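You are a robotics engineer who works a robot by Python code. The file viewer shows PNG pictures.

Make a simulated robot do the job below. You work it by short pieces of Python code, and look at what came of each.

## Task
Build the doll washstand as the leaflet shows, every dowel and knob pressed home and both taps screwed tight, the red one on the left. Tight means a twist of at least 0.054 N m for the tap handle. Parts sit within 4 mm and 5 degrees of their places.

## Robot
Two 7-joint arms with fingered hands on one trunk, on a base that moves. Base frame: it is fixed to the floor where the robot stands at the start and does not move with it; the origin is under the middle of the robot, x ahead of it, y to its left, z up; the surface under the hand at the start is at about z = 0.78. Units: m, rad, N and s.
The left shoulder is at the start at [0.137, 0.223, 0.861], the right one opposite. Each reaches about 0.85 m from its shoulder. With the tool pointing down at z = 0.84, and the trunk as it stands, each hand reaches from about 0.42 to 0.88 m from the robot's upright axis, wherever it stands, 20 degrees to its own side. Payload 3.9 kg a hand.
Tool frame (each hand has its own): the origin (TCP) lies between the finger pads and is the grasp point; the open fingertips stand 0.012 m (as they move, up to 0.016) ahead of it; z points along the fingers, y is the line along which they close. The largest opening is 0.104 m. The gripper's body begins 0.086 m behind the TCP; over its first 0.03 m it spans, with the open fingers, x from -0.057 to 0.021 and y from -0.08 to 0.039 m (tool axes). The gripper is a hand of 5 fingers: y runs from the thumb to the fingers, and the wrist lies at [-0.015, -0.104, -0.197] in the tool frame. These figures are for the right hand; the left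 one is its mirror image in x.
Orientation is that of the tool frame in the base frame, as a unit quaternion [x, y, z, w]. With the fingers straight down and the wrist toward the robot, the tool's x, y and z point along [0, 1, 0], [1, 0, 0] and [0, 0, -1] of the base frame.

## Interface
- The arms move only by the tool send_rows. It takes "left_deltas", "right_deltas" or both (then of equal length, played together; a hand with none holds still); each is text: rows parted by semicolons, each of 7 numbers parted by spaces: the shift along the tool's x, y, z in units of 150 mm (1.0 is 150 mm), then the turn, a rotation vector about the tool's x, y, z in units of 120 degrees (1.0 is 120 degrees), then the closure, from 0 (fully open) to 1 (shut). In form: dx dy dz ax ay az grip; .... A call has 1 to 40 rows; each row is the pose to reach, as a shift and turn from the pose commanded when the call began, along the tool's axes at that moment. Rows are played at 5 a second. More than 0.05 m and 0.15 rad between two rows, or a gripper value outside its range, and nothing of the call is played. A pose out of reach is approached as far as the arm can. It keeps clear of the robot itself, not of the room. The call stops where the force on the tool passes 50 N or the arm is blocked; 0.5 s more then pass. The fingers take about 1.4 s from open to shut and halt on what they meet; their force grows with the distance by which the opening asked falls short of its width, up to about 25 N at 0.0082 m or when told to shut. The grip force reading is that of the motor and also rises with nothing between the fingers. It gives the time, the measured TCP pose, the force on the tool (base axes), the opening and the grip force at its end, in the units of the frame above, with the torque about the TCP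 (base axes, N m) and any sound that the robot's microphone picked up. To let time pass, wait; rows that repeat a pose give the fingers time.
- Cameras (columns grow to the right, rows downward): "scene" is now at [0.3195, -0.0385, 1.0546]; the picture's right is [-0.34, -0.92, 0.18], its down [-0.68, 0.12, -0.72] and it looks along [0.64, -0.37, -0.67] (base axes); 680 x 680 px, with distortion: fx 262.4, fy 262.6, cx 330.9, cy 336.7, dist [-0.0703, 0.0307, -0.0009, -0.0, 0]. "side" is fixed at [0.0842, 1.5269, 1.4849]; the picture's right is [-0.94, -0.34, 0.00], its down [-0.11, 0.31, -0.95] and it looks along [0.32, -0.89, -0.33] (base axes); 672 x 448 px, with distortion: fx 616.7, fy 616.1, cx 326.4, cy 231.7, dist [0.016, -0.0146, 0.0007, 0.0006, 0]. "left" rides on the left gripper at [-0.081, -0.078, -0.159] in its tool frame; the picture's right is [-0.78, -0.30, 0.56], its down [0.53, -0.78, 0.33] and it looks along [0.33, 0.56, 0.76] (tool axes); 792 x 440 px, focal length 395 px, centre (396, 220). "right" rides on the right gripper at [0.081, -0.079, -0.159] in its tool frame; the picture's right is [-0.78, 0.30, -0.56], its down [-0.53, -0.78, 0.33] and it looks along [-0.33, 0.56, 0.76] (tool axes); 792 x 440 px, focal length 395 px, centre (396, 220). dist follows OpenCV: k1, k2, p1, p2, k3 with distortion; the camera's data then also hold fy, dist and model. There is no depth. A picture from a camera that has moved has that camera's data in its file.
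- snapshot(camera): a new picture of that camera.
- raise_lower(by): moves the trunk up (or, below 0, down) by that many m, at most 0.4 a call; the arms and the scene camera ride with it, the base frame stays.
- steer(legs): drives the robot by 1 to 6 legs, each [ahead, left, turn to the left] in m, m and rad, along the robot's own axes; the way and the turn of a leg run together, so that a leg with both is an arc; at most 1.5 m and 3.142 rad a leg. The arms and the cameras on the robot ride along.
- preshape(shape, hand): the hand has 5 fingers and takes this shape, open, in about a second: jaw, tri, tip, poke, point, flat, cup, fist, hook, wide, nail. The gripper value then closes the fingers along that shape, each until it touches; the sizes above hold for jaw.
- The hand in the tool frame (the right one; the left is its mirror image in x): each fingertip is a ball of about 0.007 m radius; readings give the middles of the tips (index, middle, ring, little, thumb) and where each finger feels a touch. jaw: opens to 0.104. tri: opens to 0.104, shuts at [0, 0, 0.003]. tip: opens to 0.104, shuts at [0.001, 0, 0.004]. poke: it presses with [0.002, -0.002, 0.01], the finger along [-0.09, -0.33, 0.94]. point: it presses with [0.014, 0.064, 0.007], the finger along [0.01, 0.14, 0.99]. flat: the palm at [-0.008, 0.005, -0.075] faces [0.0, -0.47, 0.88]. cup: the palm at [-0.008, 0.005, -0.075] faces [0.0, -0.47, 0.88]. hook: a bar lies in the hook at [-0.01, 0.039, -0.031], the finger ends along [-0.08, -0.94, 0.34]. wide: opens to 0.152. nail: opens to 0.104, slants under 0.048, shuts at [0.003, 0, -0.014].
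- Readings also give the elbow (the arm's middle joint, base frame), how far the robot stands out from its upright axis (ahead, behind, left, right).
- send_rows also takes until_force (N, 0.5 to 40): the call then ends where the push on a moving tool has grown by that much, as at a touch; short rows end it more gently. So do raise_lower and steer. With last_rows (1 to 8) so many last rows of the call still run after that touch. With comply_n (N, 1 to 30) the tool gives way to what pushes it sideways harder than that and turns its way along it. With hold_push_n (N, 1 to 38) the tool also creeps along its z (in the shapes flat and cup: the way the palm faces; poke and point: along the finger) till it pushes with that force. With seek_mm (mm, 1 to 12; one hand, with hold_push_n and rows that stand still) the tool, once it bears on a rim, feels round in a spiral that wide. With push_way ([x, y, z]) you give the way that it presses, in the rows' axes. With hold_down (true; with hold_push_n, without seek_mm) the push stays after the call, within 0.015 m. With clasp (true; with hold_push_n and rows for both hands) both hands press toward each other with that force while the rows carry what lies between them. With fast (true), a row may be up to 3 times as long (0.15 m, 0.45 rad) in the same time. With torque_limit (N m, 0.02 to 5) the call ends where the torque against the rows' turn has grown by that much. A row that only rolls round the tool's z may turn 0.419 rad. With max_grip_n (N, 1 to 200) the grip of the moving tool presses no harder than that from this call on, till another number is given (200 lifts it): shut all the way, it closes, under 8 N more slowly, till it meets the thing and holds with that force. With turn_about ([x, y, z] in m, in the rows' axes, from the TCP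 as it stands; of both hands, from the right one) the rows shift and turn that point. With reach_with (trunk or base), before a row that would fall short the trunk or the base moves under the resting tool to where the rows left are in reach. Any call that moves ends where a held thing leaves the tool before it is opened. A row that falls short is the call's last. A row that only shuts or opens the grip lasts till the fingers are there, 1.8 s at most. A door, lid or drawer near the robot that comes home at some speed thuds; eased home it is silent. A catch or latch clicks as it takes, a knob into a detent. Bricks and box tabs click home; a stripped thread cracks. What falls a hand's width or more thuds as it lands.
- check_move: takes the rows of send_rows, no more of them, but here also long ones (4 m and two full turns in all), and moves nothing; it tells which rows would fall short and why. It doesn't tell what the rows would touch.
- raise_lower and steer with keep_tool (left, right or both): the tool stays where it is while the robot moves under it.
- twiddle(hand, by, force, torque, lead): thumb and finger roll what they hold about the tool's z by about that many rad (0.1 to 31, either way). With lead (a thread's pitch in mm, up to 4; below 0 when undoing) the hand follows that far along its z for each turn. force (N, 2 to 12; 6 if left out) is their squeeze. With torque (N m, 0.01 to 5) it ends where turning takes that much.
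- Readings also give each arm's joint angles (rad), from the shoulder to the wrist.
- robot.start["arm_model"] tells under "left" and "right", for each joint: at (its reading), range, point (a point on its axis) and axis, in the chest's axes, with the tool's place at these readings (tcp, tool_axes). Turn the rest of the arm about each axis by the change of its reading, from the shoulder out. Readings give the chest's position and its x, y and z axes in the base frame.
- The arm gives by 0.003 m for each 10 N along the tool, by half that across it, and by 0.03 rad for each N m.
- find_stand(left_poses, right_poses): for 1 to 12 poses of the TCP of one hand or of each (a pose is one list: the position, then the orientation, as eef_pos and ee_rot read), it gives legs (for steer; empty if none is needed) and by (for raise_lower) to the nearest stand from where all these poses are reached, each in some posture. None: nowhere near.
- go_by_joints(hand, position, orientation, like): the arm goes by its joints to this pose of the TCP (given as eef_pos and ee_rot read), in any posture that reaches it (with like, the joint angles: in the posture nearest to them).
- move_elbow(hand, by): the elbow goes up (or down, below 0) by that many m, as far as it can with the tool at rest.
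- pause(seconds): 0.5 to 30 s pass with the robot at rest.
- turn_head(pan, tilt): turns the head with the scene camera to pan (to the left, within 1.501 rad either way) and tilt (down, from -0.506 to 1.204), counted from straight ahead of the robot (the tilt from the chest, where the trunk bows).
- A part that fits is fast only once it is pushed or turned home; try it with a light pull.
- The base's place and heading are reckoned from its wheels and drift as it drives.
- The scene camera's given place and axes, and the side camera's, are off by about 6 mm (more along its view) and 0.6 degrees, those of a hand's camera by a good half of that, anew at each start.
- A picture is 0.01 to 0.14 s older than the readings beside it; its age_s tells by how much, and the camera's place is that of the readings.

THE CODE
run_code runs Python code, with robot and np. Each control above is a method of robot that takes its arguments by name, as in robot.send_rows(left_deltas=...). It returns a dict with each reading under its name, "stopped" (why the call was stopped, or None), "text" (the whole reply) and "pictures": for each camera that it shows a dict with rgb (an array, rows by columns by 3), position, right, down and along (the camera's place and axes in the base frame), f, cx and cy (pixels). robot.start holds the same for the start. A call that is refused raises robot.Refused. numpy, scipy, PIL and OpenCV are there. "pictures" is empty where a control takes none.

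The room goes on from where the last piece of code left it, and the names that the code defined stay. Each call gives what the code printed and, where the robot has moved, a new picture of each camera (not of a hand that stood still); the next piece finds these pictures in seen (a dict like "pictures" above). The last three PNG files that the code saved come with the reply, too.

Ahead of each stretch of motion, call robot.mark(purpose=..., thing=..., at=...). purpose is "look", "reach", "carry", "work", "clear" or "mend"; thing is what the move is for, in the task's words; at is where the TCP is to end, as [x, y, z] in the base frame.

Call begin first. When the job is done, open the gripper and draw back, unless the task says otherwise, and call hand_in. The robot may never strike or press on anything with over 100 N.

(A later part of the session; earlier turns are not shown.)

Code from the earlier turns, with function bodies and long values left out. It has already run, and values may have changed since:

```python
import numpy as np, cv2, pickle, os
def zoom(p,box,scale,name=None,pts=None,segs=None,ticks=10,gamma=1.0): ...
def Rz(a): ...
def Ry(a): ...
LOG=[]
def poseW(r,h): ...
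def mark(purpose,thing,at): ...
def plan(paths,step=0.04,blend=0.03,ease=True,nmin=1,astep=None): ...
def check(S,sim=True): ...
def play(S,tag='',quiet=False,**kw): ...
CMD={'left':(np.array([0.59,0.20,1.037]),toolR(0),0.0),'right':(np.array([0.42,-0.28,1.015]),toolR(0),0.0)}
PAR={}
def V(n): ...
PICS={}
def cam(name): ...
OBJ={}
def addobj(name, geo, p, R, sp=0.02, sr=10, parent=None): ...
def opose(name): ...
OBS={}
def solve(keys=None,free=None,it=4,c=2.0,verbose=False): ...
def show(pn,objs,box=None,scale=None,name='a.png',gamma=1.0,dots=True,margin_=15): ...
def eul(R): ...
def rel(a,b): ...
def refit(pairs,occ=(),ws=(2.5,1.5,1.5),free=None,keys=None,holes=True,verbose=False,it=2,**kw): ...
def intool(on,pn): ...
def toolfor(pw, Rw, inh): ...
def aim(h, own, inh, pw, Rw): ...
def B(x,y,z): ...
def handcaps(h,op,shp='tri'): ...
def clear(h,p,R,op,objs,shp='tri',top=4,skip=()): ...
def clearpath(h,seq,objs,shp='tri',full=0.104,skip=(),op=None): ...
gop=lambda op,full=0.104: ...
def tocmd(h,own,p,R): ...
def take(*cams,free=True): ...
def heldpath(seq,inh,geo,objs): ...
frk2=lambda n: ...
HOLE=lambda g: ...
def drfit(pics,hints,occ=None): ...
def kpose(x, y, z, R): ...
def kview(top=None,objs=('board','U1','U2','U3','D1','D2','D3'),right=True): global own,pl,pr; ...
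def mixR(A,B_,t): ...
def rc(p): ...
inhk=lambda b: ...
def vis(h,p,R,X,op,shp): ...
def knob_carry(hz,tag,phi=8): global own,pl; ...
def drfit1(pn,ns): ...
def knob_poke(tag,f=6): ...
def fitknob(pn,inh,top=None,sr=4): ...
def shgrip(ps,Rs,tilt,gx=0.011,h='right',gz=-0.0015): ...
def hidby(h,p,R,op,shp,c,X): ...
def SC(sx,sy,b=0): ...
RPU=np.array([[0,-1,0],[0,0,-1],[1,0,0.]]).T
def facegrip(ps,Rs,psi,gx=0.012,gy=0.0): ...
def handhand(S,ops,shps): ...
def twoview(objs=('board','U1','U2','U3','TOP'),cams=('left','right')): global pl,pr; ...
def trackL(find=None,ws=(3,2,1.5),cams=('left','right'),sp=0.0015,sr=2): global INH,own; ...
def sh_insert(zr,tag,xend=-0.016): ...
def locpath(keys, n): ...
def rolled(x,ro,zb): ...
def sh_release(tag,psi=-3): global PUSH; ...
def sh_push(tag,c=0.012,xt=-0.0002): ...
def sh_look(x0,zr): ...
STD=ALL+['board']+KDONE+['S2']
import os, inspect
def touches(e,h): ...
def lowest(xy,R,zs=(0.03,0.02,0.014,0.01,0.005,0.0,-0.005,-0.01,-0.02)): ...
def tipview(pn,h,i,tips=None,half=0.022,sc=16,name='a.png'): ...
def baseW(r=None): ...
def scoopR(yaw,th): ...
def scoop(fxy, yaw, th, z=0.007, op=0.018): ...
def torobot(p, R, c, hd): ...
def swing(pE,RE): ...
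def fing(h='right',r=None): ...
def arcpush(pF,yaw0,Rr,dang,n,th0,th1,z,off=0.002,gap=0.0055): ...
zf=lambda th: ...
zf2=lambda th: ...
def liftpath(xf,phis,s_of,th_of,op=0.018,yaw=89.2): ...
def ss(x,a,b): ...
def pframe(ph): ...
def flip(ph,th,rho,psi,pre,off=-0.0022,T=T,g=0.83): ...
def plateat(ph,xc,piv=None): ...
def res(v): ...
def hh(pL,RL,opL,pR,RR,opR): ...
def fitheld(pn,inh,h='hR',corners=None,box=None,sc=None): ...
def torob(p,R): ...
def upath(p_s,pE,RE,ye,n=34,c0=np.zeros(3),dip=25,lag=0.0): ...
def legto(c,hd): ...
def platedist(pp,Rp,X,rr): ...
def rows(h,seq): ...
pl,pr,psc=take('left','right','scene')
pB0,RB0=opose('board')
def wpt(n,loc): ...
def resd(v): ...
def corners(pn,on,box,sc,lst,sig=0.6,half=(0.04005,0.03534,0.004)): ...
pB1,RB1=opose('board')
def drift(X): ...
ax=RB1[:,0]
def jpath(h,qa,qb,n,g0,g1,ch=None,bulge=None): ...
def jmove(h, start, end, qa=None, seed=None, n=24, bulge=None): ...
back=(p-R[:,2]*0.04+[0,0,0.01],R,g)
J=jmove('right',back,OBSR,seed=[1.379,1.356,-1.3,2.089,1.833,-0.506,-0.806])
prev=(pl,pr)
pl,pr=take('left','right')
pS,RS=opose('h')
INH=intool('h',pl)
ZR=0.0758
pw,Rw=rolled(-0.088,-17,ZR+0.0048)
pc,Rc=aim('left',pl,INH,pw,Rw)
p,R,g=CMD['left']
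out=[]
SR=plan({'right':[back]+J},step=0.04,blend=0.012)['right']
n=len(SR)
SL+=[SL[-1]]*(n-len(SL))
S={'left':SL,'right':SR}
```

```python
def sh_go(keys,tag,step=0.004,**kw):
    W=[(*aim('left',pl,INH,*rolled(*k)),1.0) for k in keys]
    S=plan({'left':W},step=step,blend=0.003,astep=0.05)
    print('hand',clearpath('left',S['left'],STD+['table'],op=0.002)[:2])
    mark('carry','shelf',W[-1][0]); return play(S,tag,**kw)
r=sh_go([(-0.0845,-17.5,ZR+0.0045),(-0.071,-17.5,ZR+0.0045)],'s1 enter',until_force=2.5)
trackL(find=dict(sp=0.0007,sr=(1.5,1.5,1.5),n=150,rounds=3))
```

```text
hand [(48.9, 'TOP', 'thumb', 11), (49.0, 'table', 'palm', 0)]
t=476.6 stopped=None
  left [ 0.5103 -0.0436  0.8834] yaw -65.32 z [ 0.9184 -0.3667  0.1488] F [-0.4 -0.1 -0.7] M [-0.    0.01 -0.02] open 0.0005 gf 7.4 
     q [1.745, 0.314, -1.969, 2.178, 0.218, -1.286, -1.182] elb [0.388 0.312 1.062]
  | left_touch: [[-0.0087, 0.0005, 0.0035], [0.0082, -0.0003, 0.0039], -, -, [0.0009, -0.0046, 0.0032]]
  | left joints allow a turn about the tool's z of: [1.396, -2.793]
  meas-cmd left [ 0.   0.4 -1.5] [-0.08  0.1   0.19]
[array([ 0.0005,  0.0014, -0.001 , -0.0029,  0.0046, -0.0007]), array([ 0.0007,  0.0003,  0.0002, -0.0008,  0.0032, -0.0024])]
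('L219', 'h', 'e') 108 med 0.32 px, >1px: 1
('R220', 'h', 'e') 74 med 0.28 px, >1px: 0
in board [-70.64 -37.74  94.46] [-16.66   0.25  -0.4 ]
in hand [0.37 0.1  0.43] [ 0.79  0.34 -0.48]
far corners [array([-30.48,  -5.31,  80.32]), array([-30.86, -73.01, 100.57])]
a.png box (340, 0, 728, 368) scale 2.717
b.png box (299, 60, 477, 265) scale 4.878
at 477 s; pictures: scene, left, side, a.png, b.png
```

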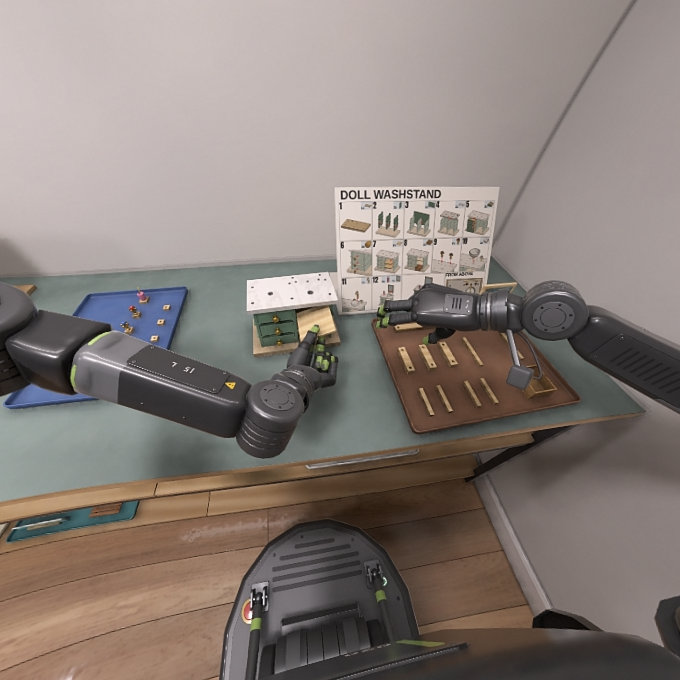

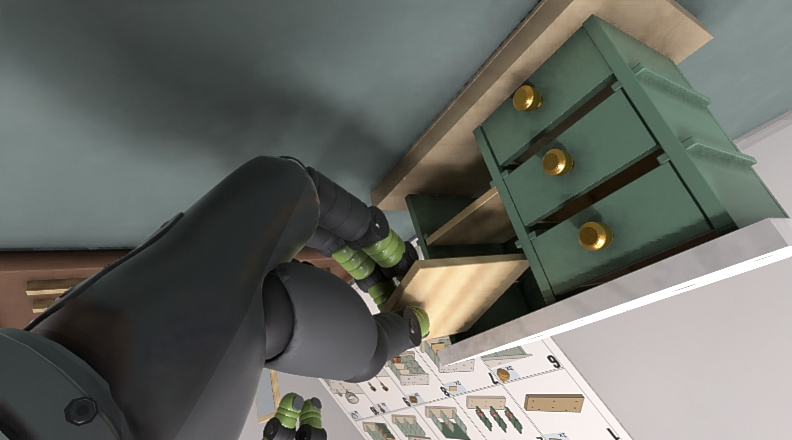

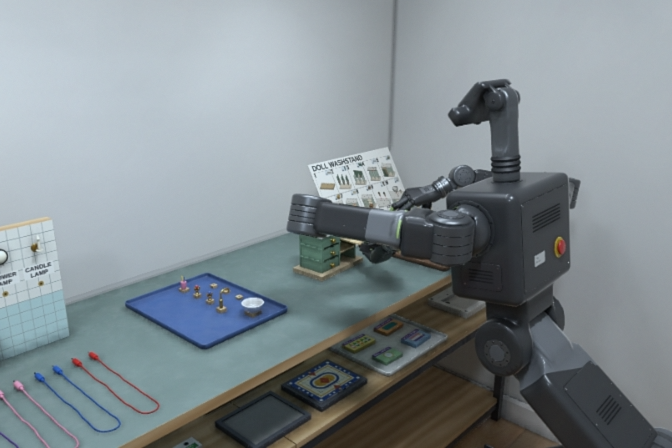

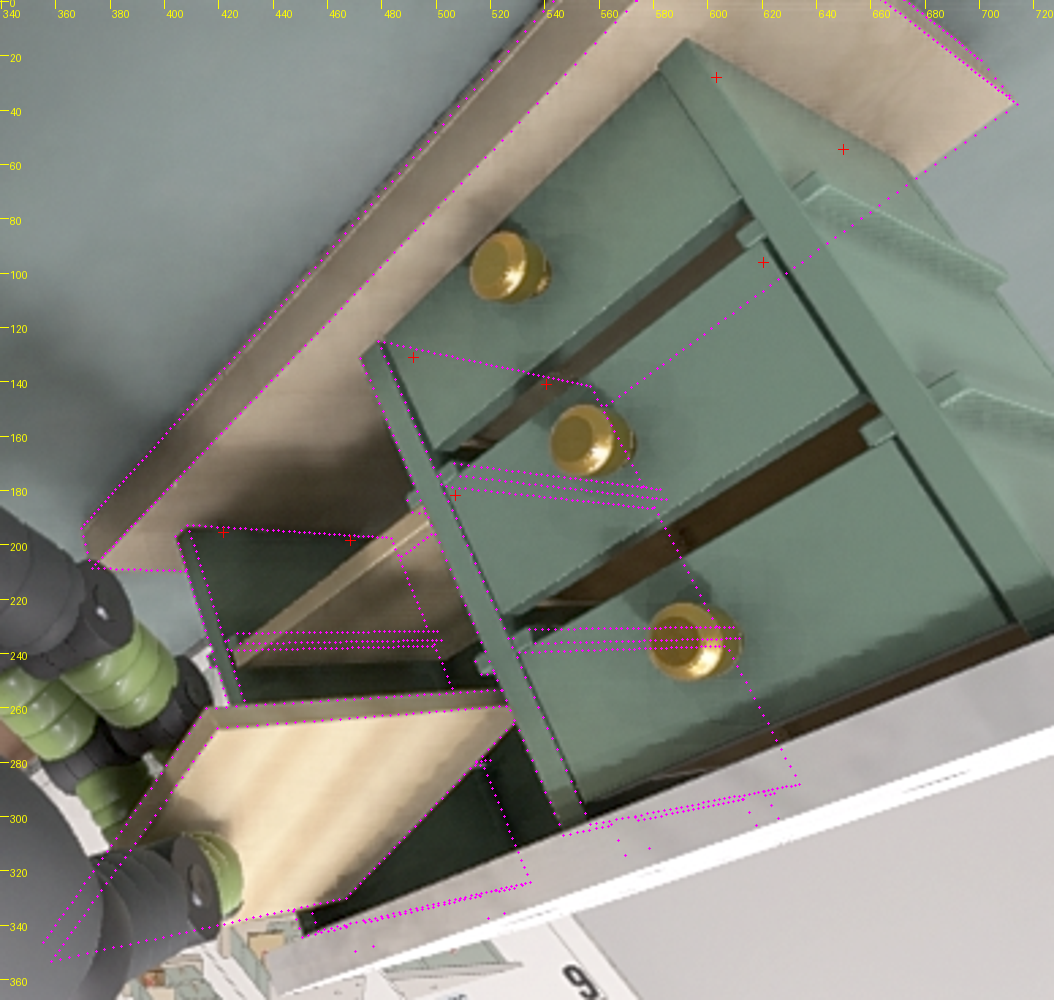

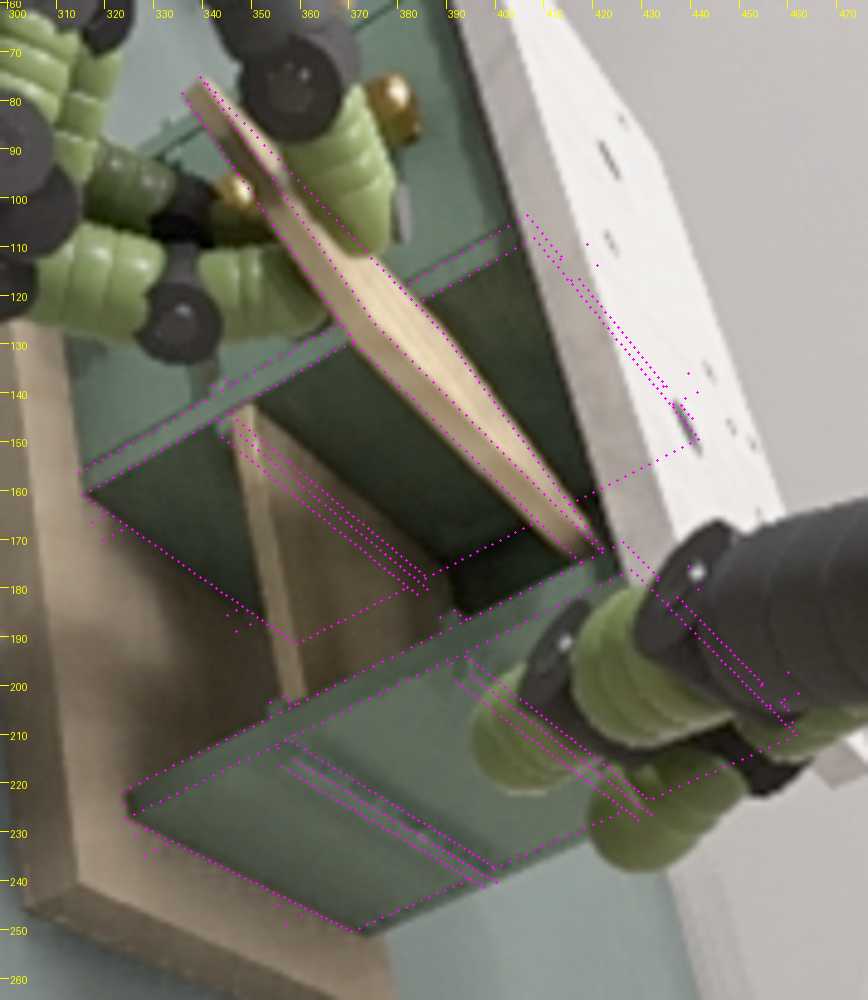

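```python
for x in (-0.034,-0.03,-0.026,-0.022,-0.018):
    p,R=toolfor(*rolled(x,0,ZR+0.0003),INH); print(x,[clear('left',p,R,op,STD+['table'],'tri',2) for op in (0.008,0.02)])
Rp=RB1@Rz(-3)@RPU
print(PUSH)
for pit in (0,8,15):
  for xf in (-0.06,-0.04):
    Rp=RB1@Rz(-3)@Ry(-pit)@RPU; p=B(xf,-0.039,ZR+0.002)-Rp@np.array([0,0.0043,0.0125]); print(pit,xf,clear('left',p,Rp,0.0,STD+['table'],'tri',3))
for e in LOG:
    if e['tag'].startswith('s2') and e['clock']>390: print(e['tag'],e['clock'],e['left_opening'],np.round(RB0.T@(poseW(e,'left')[0]-pB0)*1000,1),e['left_fingertips'][0],e['left_fingertips'][4],touches(e,'left'),e['left_contact_force'])
```

```text
-0.034 [[(21.5, 'TOP', 'thumb'), (22.7, 'U2', 'i1')], [(17.4, 'TOP', 'thumb'), (18.4, 'S2', 'i1')]]
-0.03 [[(19.3, 'TOP', 'thumb'), (20.1, 'S2', 'i1')], [(14.7, 'TOP', 'thumb'), (15.7, 'S2', 'i1')]]
-0.026 [[(16.9, 'TOP', 'thumb'), (17.2, 'S2', 'i1')], [(12.3, 'TOP', 'thumb'), (13.0, 'S2', 'i1')]]
-0.022 [[(14.0, 'S2', 'i2'), (14.6, 'TOP', 'thumb')], [(10.2, 'TOP', 'thumb'), (10.3, 'S2', 'i1')]]
-0.018 [[(10.7, 'S2', 'i2'), (12.4, 'TOP', 'thumb')], [(7.7, 'S2', 'i1'), (8.2, 'TOP', 'thumb')]]
<function sh_release.<locals>.<lambda> at 0x7f85409e2fc0>
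0 -0.06 [(23.9, 'TOP', 'thumb'), (31.0, 'U1', 'm1'), (31.1, 'U2', 'i1')]
0 -0.04 [(11.3, 'TOP', 'thumb'), (18.0, 'U1', 'm1'), (18.8, 'U2', 'i1')]
8 -0.06 [(26.1, 'TOP', 'thumb'), (30.7, 'U1', 'm1'), (30.8, 'U2', 'i1')]
8 -0.04 [(14.5, 'TOP', 'thumb'), (17.8, 'U1', 'm1'), (18.7, 'U2', 'i1')]
15 -0.06 [(27.9, 'TOP', 'thumb'), (30.2, 'U1', 'm1'), (30.4, 'U2', 'i1')]
15 -0.04 [(15.8, 'S2', 'i2'), (16.8, 'TOP', 'thumb'), (17.6, 'U1', 'm1')]
s2 in 390.6 0.0023 [-78.1 -39.8  43.3] [-0.0086, 0.007, 0.0037] [0.0002, -0.0075, 0.0021] [[-0.0076, 0.0014, 0.004], [0.0088, 0.0009, 0.0032], None, None, [0.0004, -0.0026, 0.0039]] [-0.3, 0.8, 1.2]
s2 square 393.3 0.0003 [-93.1 -51.5  59.4] [-0.0086, 0.007, 0.0037] [-0.0001, -0.007, 0.0024] [[-0.0093, 0.0032, 0.0041], [0.0074, 0.0019, 0.0037], None, None, [-0.0004, -0.0034, 0.0036]] [-0.3, -0.2, 0.2]
s2 enter 394.8 0.0003 [-80.8 -51.2  60.1] [-0.0086, 0.007, 0.0037] [-0.0001, -0.007, 0.0024] [[-0.009, 0.0032, 0.0035], [0.0082, 0.0021, 0.0029], None, None, [-0.0006, -0.0034, 0.0031]] [-0.2, -0.1, 0.1]
s2 slide 397.3 0.0002 [-39.4 -52.7  41.8] [-0.0081, 0.0066, 0.0044] [0.0004, -0.0088, 0.0034] [[-0.0086, 0.002, 0.0043], [0.009, 0.0007, 0.0043], None, None, [0.0007, -0.0032, 0.003]] [-0.3, -0.4, 0.5]
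s2 open 398.9 0.0152 [-40.8 -52.2  43.5] [-0.0084, 0.0135, 0.0044] [-0.0002, -0.016, 0.0035] [None, [0.0091, 0.041, -0.0157], None, None, None] [-1.4, -0.7, 7.6]
s2 behind 401.7 0.0 [-87.6 -38.1  41.1] [-0.009, 0.0045, 0.0038] [0.0, -0.0045, 0.0029] None [0.3, -0.8, 0.0]
s2 push 404.0 0.0 [-52.1 -38.3  41.9] [-0.009, 0.0045, 0.0038] [-0.0002, -0.0045, 0.0036] None [0.2, 1.0, 0.3]
s2 out 405.7 0.0281 [-125.5  -38.1   76.4] [-0.009, 0.0208, 0.0051] [-0.0003, -0.0211, 0.0033] None [-0.6, 0.6, 1.3]
at 477 s; pictures: none, as the robot has not moved
```

```python
r=sh_go([(-0.058,-16,ZR+0.004),(-0.044,-9,ZR+0.003),(-0.033,-1.5,ZR+0.0012),(-0.0265,0,ZR+0.0002)],'s1 slide',step=0.005,until_force=3)
trackL(find=dict(sp=0.001,sr=(2,2,2),n=200,rounds=3))
```

```text
hand [(18.6, 'TOP', 'thumb', 22), (19.0, 'TOP', 'thumb', 21)]
t=481.5 stopped=None
  left [ 0.5551 -0.0429  0.8708] yaw 52.23 z [ 0.9194 -0.3919  0.0335] F [-0.3  1.1  0.9] M [ 0.03 -0.01 -0.02] open 0.0005 gf 6.8 
     q [1.847, 0.232, -2.018, 2.004, 0.463, -1.236, -1.424] elb [0.392 0.288 1.095]
  | left_touch: [[-0.0085, 0.0012, 0.0034], [0.0081, -0.0007, 0.0037], -, -, [0.0017, -0.0049, 0.0026]]
  | left joints allow a turn about the tool's z of: [1.396, -3.491]
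  meas-cmd left [ 0.8 -1.2 -0.6] [-0.08 -0.23 -0.1 ]
[array([ 0.0007,  0.0013, -0.0015, -0.0046,  0.0035, -0.0013]), array([ 0.0007, -0.0001,  0.0003, -0.001 ,  0.003 , -0.0012])]
('L221', 'h', 'e') 68 med 0.11 px, >1px: 0
('R222', 'h', 'e') 54 med 0.16 px, >1px: 4
in board [-26.85 -39.49  81.38] [-0.15 -1.72 -0.04]
in hand [-0.22 -0.88 -0.85] [-0.03 -1.47  0.26]
far corners [array([13.28, -4.2 , 78.49]), array([ 13.22, -74.86,  78.68])]
a.png box (296, 0, 624, 417) scale 2.398
b.png box (299, 88, 477, 265) scale 5.650
at 482 s; pictures: scene, left, side, a.png, b.png
```

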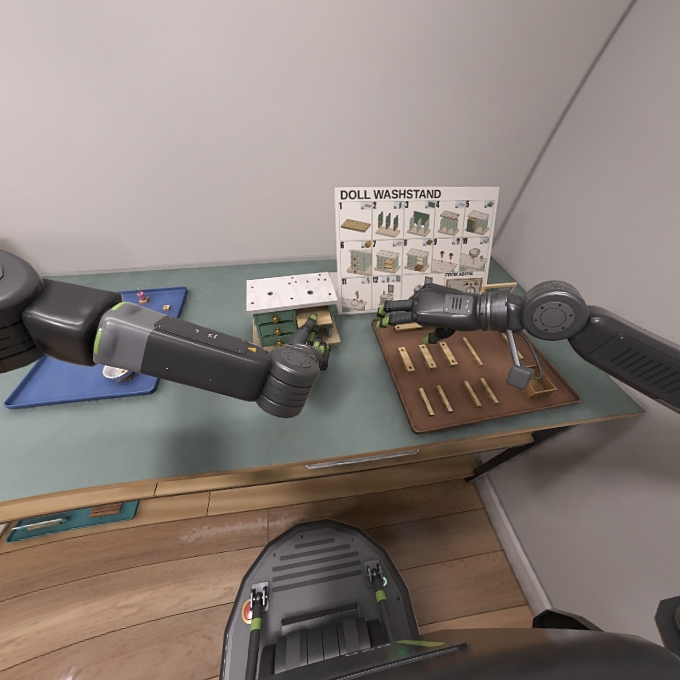

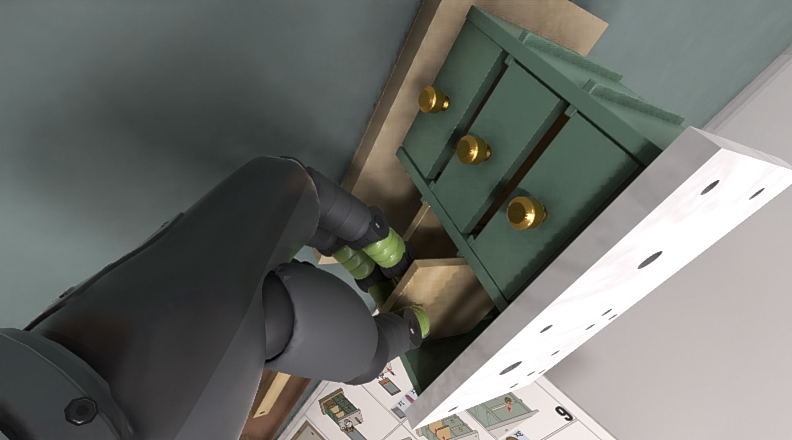

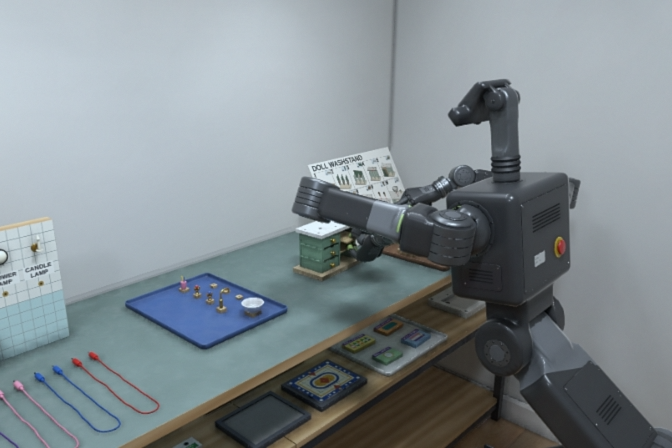

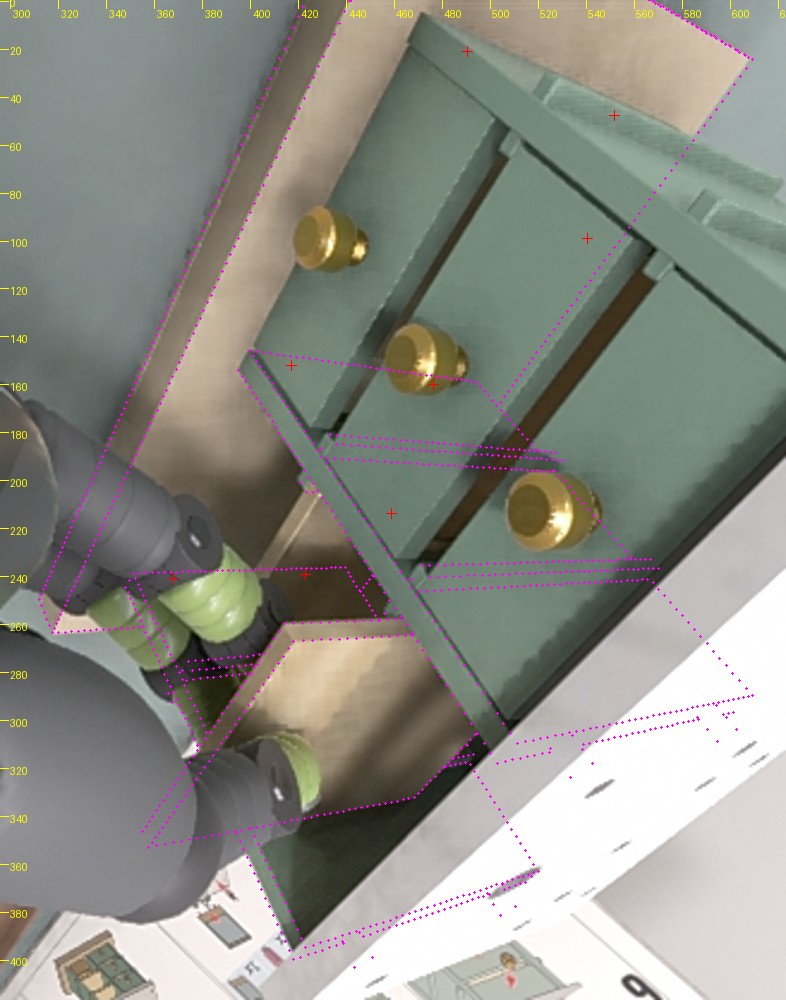

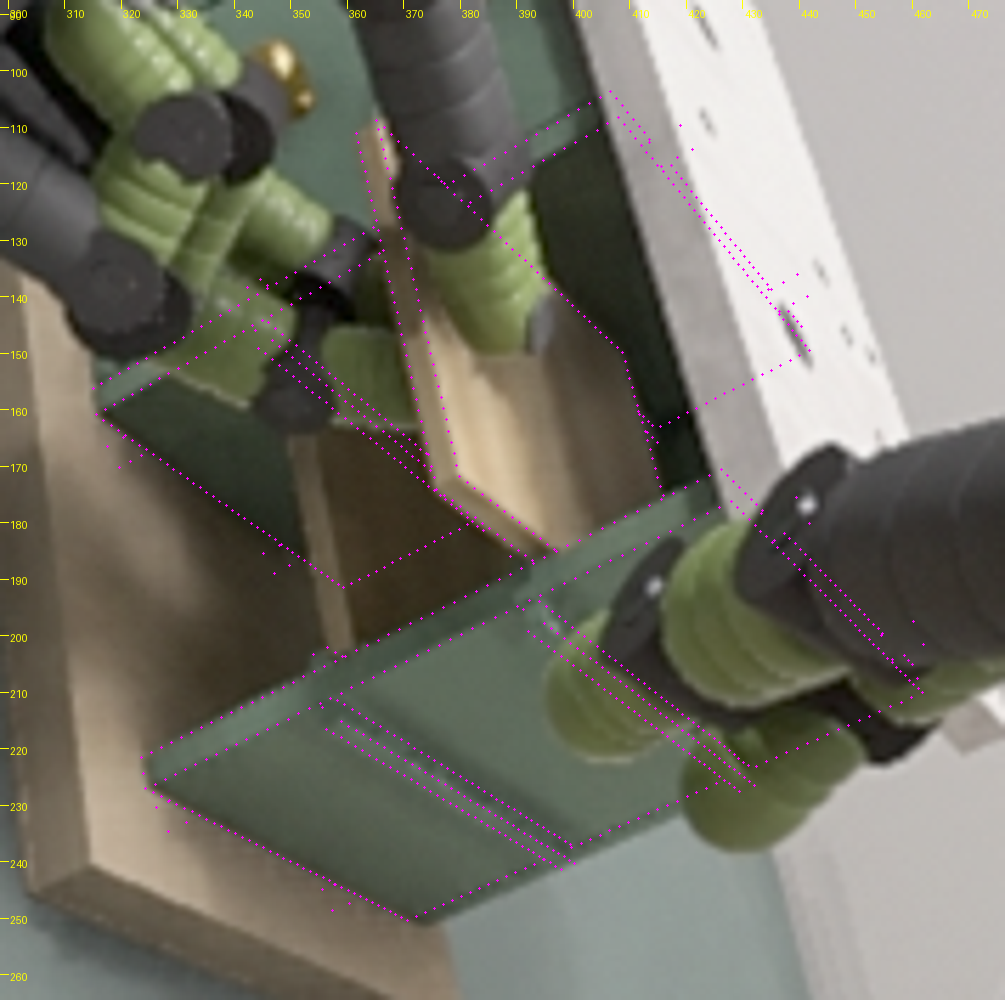

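```python
p,R,g=CMD['left']; go_=gop(0.018)
mark('clear','shelf',p-ax*0.03)
r=play({'left':[(p,R,go_)]},'s1 open'); fing('left')
Rp=RB1@Rz(-3)@RPU
def pushat(xf): return tocmd('left',pl,B(xf,-0.039,ZR+0.002)-Rp@np.array([0,0.0043,0.0125]),Rp)
CMD['left']=(p,R,go_)
pp,Rpp=pushat(-0.0735); print(RB1.T@(pp-pB1))
if not any(x is not None for x in (touches(r,'left') or [None])):
    S=plan({'left':[(p-ax*0.027,R,go_),(pp-ax*0.002,Rpp,gop(0.012)),(pp,Rpp,1.0)]},step=0.012,blend=0.004,astep=0.1)
    print(clearpath('left',S['left'],STD+['h','table']))
    S['left']+=[S['left'][-1]]
    r=play(S,'s1 behind',max_grip_n=4); fing('left')
    sh_look(-0.0268,ZR)
```

```text
t=483.2 stopped=None
  left [ 0.5552 -0.043   0.8708] yaw 52.41 z [ 0.9195 -0.3919  0.0324] F [0.3 0.6 0. ] M [ 0.01  0.03 -0.06] open 0.0154 gf 0.0 
     q [1.847, 0.232, -2.018, 2.005, 0.463, -1.236, -1.422] elb [0.392 0.288 1.095]
  | left_mean force: [0.22, 0.08, 0.27]
  | right_mean force: [0.15, 0.17, -0.05]
  | left joints allow a turn about the tool's z of: [1.396, -3.491]
  meas-cmd left [ 0.8 -1.3 -0.6] [-0.19 -0.12 -0.1 ]
   i [564.9 -35.7 855.8] tool [-8.6 16.4  5.6] touch-mid W None
   m [556.9 -50.7 853.6] tool [ 8.5 16.4  4.1] touch-mid W None
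   t [556.5 -46.1 887.6] tool [  0.2 -16.9   3. ] touch-mid W None
[-0.0878 -0.0393  0.0838]
[(5.9, 'h', 'thumb', 0), (6.0, 'h', 'i1', 1), (9.5, 'h', 'i1', 14)]
t=487.2 stopped=None
  left [ 0.5281 -0.0459  0.8775] yaw 74.18 z [1.     0.0025 0.0012] F [ 0.2 -0.2 -0.7] M [-0.02  0.01  0.03] open 0.0001 gf 4.0 
     q [1.758, 0.04, -1.862, 1.913, 0.639, -1.637, -1.157] elb [0.398 0.223 1.071]
  | left joints allow a turn about the tool's z of: [1.047, -4.189]
  meas-cmd left [2.  0.2 0.2] [-0.1  -0.14 -0.06]
   i [532.2 -36.9 874.7] tool [-9.   2.8  4.2] touch-mid W None
   m [531.9 -54.5 873.9] tool [8.6 3.6 3.8] touch-mid W None
   t [530.6 -45.9 881.8] tool [ 0.  -4.3  2.6] touch-mid W None
[array([ 0.0007,  0.0001, -0.0013, -0.0046,  0.0034,  0.0001]), array([ 0.0008,  0.    ,  0.0002, -0.0006,  0.0036, -0.0017])]
('L223', 'h', 'e') 56 med 0.16 px, >1px: 3
('R224', 'h', 'e') 40 med 0.16 px, >1px: 1
[-25.5087 -39.336   80.6892] [-0.2  -0.12  0.01]
a.png box (345, 153, 592, 415) scale 3.817
b.png box (299, 88, 477, 265) scale 5.650
at 488 s; pictures: scene, left, side, a.png, b.png
```

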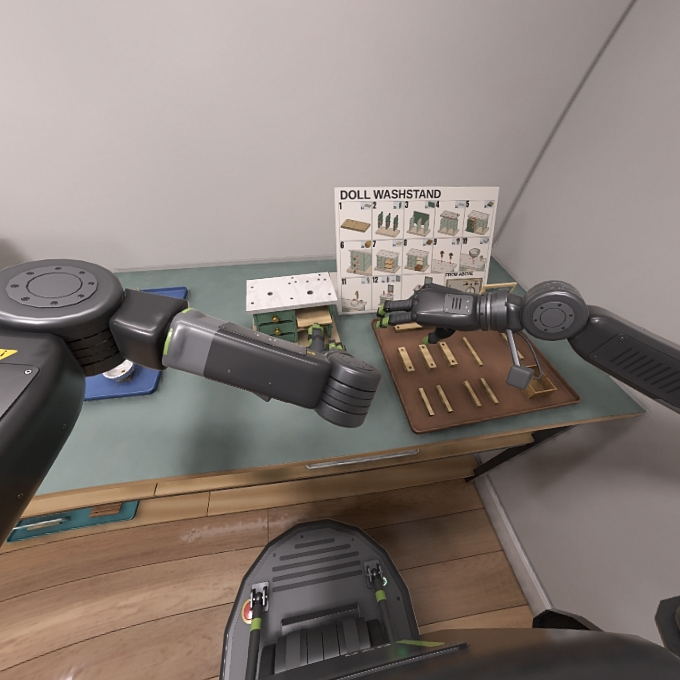

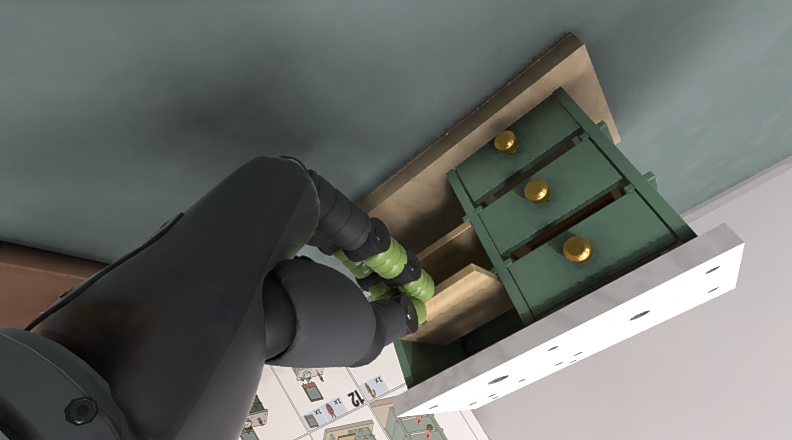

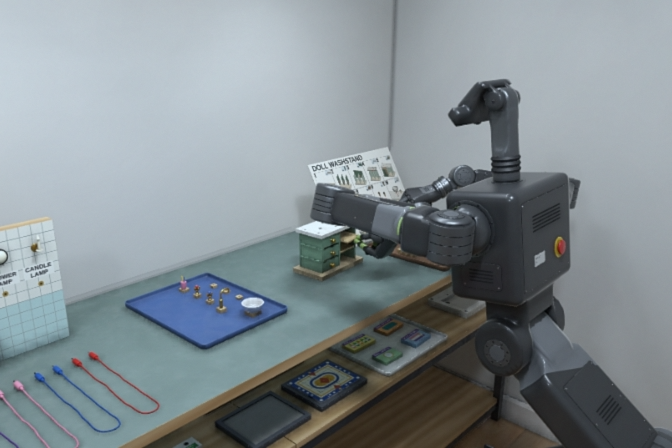

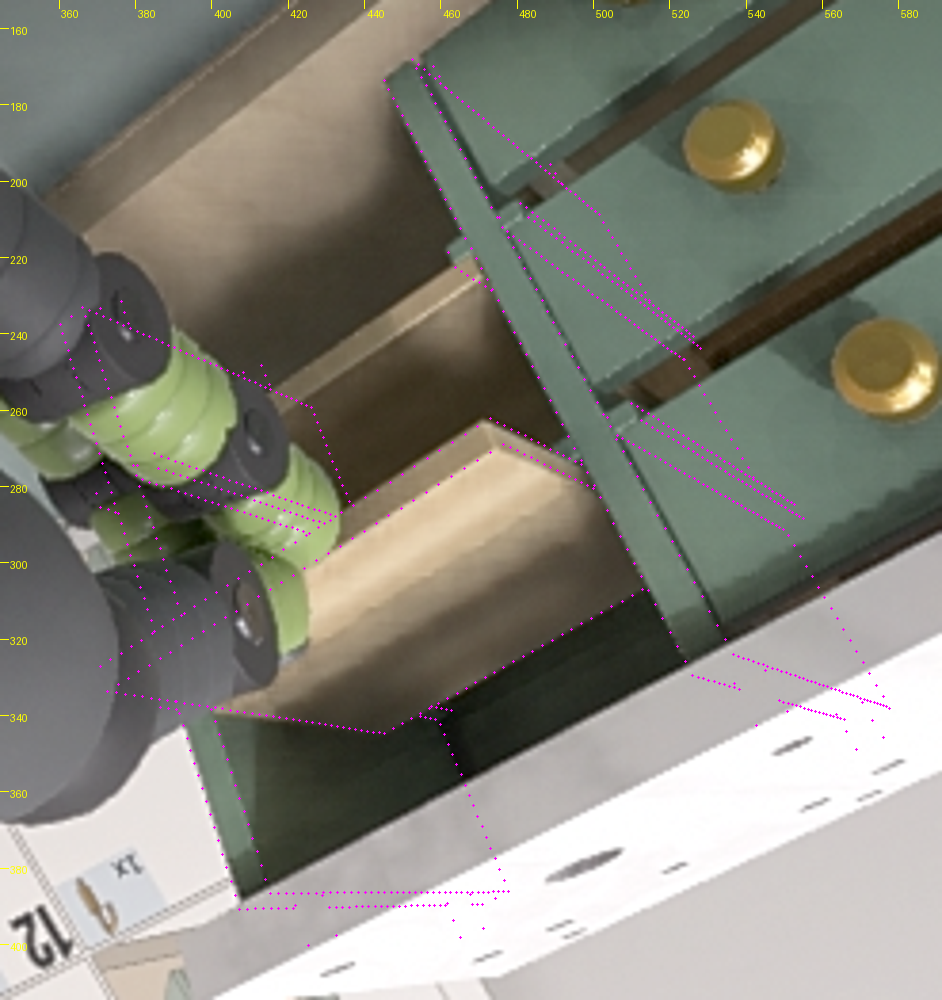

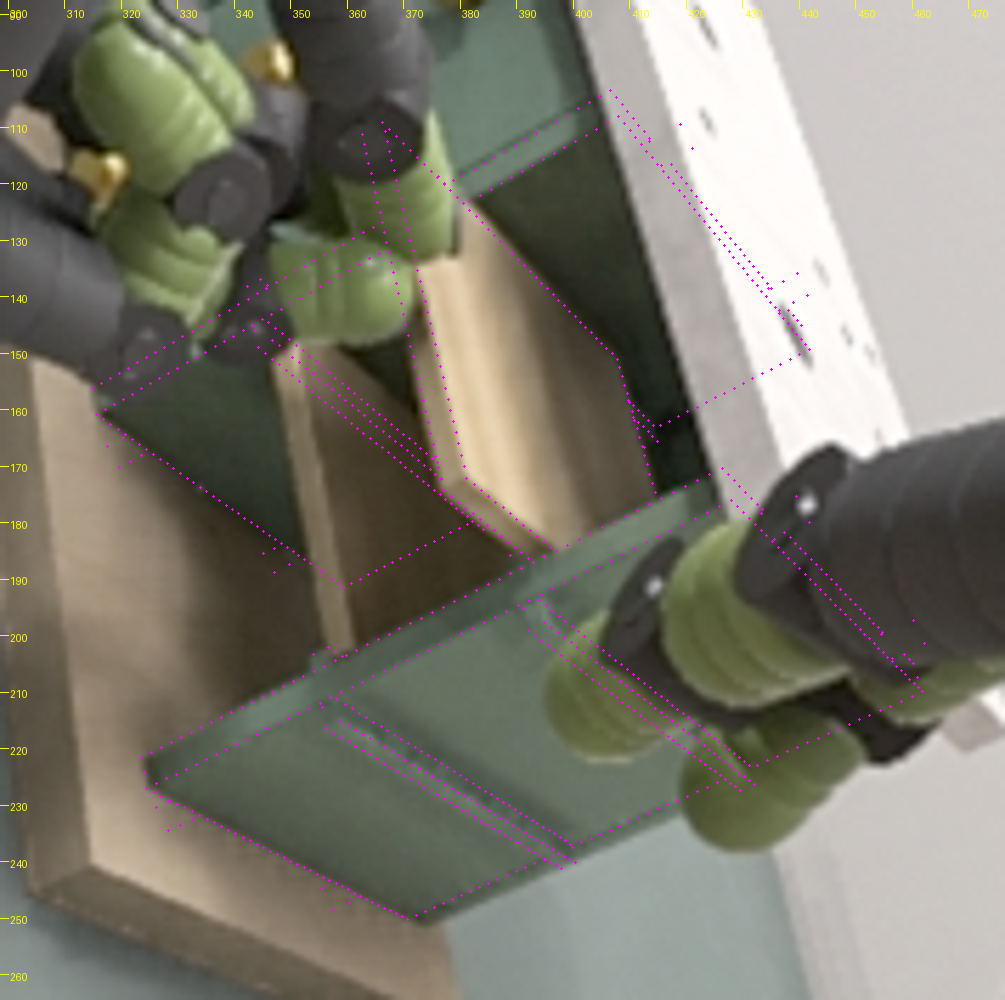

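```python
r=sh_push('s1 push',c=0.0132,xt=-0.0005)
sh_look(-0.001,ZR)
```

```text
0.03209798330595612 [-0.0005  0.004   0.0203]
t=490.4 stopped=None
  left [ 0.5588 -0.0447  0.8724] yaw 74.18 z [1.     0.0025 0.0012] F [ 0.8  0.1 -0.5] M [-0.01 -0.01  0.05] open 0.0001 gf 3.7 
     q [1.766, 0.054, -1.883, 1.822, 0.634, -1.539, -1.204] elb [0.398 0.227 1.072]
  | left joints allow a turn about the tool's z of: [1.222, -4.014]
  meas-cmd left [ 0.7 -0.3 -0.4] [-0.1  -0.14 -0.06]
[array([ 0.0009, -0.0005, -0.0018, -0.0045,  0.0024,  0.0003]), array([ 0.0009,  0.0001,  0.0002, -0.0014,  0.0027, -0.0016])]
('L225', 'h', 'e') 46 med 0.06 px, >1px: 3
('R226', 'h', 'e') 23 med 0.25 px, >1px: 2
[  0.7839 -39.0851  80.2346] [-0.05 -0.21 -0.05]
a.png box (315, 136, 584, 426) scale 3.448
b.png box (299, 88, 477, 265) scale 5.650
at 491 s; pictures: scene, left, side, a.png, b.png
```

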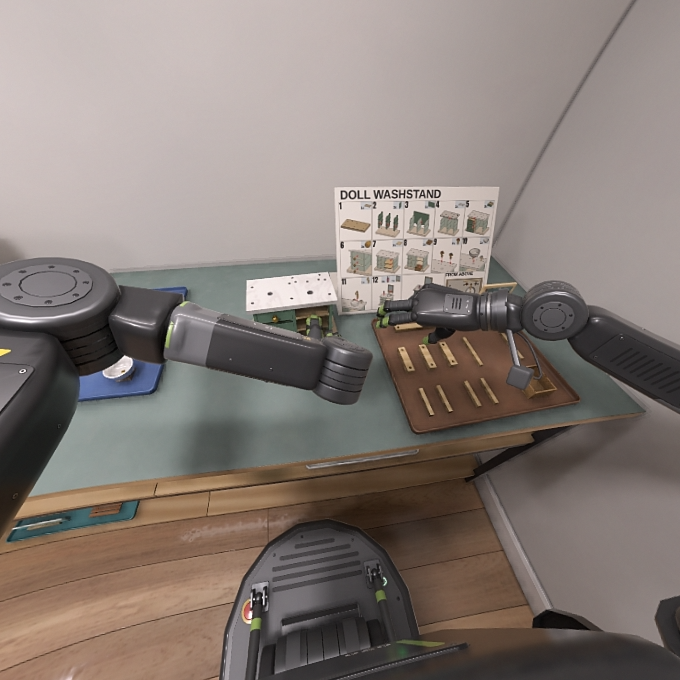

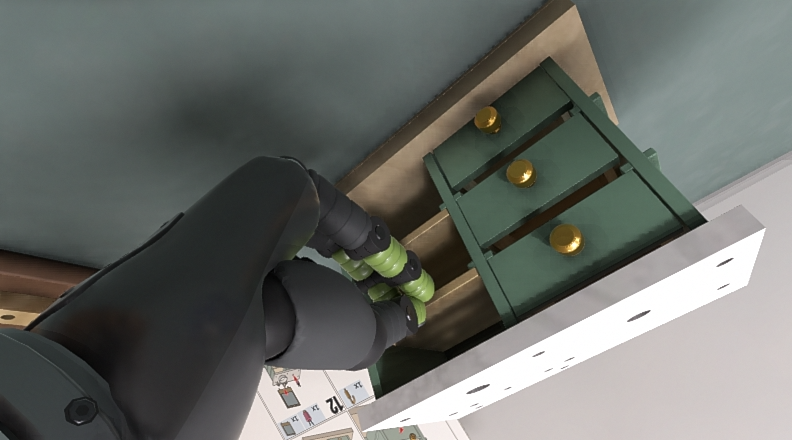

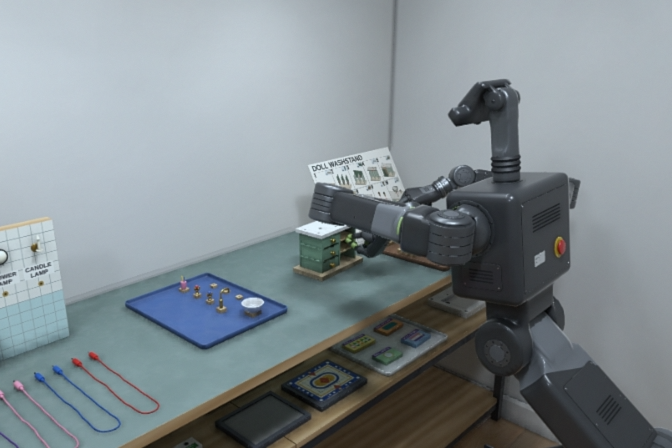

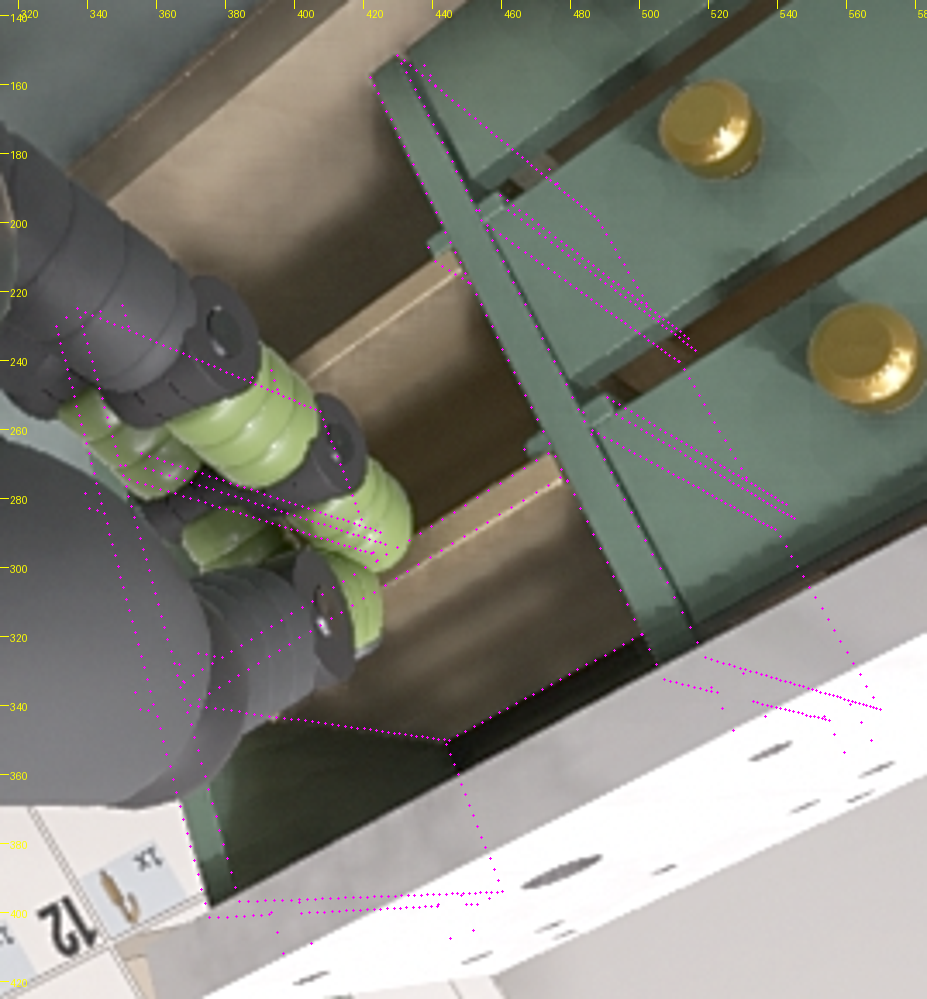

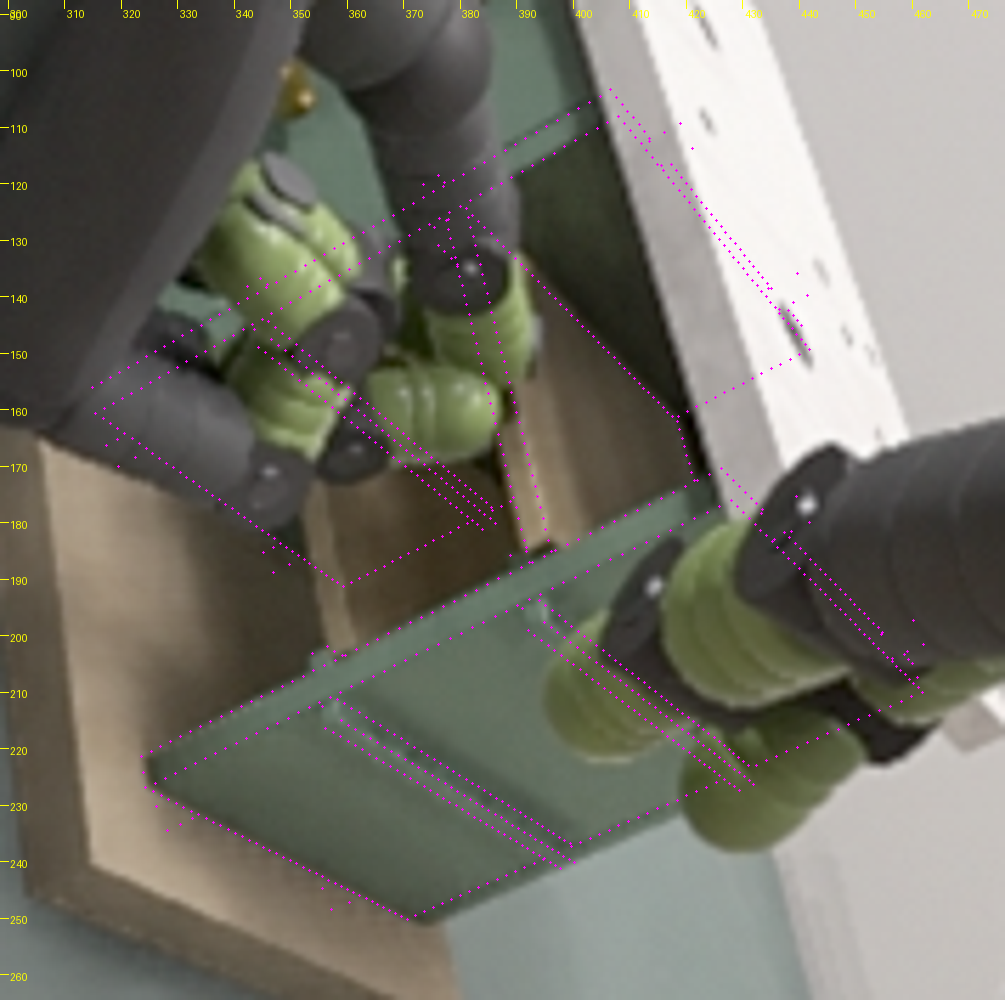

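```python
p,R=rel('h','board') if False else (None,None)
ph_,Rh_=opose('h'); addobj('S1','shelf',RB1.T@(ph_-pB1),RB1.T@Rh_,sp=0.001,sr=0.5,parent='board'); STD=STD+['S1']; OBJ.pop('hR',None); OBJ.pop('F1',None)
for k in [k for k in OBS if k[1] in ('hR','F1')]: OBS.pop(k)
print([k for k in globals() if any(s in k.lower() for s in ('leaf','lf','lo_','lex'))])
print(len(PICS), len(os.listdir('pics')), sorted(os.listdir('pics'))[:10])
c1=cam(psc); c2=cam('L211')
zoom(c1,(325,175,510,325),7,'z1.png',ticks=10)
```

```text
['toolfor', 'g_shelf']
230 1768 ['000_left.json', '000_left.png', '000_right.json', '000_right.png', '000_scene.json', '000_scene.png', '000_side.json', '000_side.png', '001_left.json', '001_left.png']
at 491 s; pictures: z1.png
```

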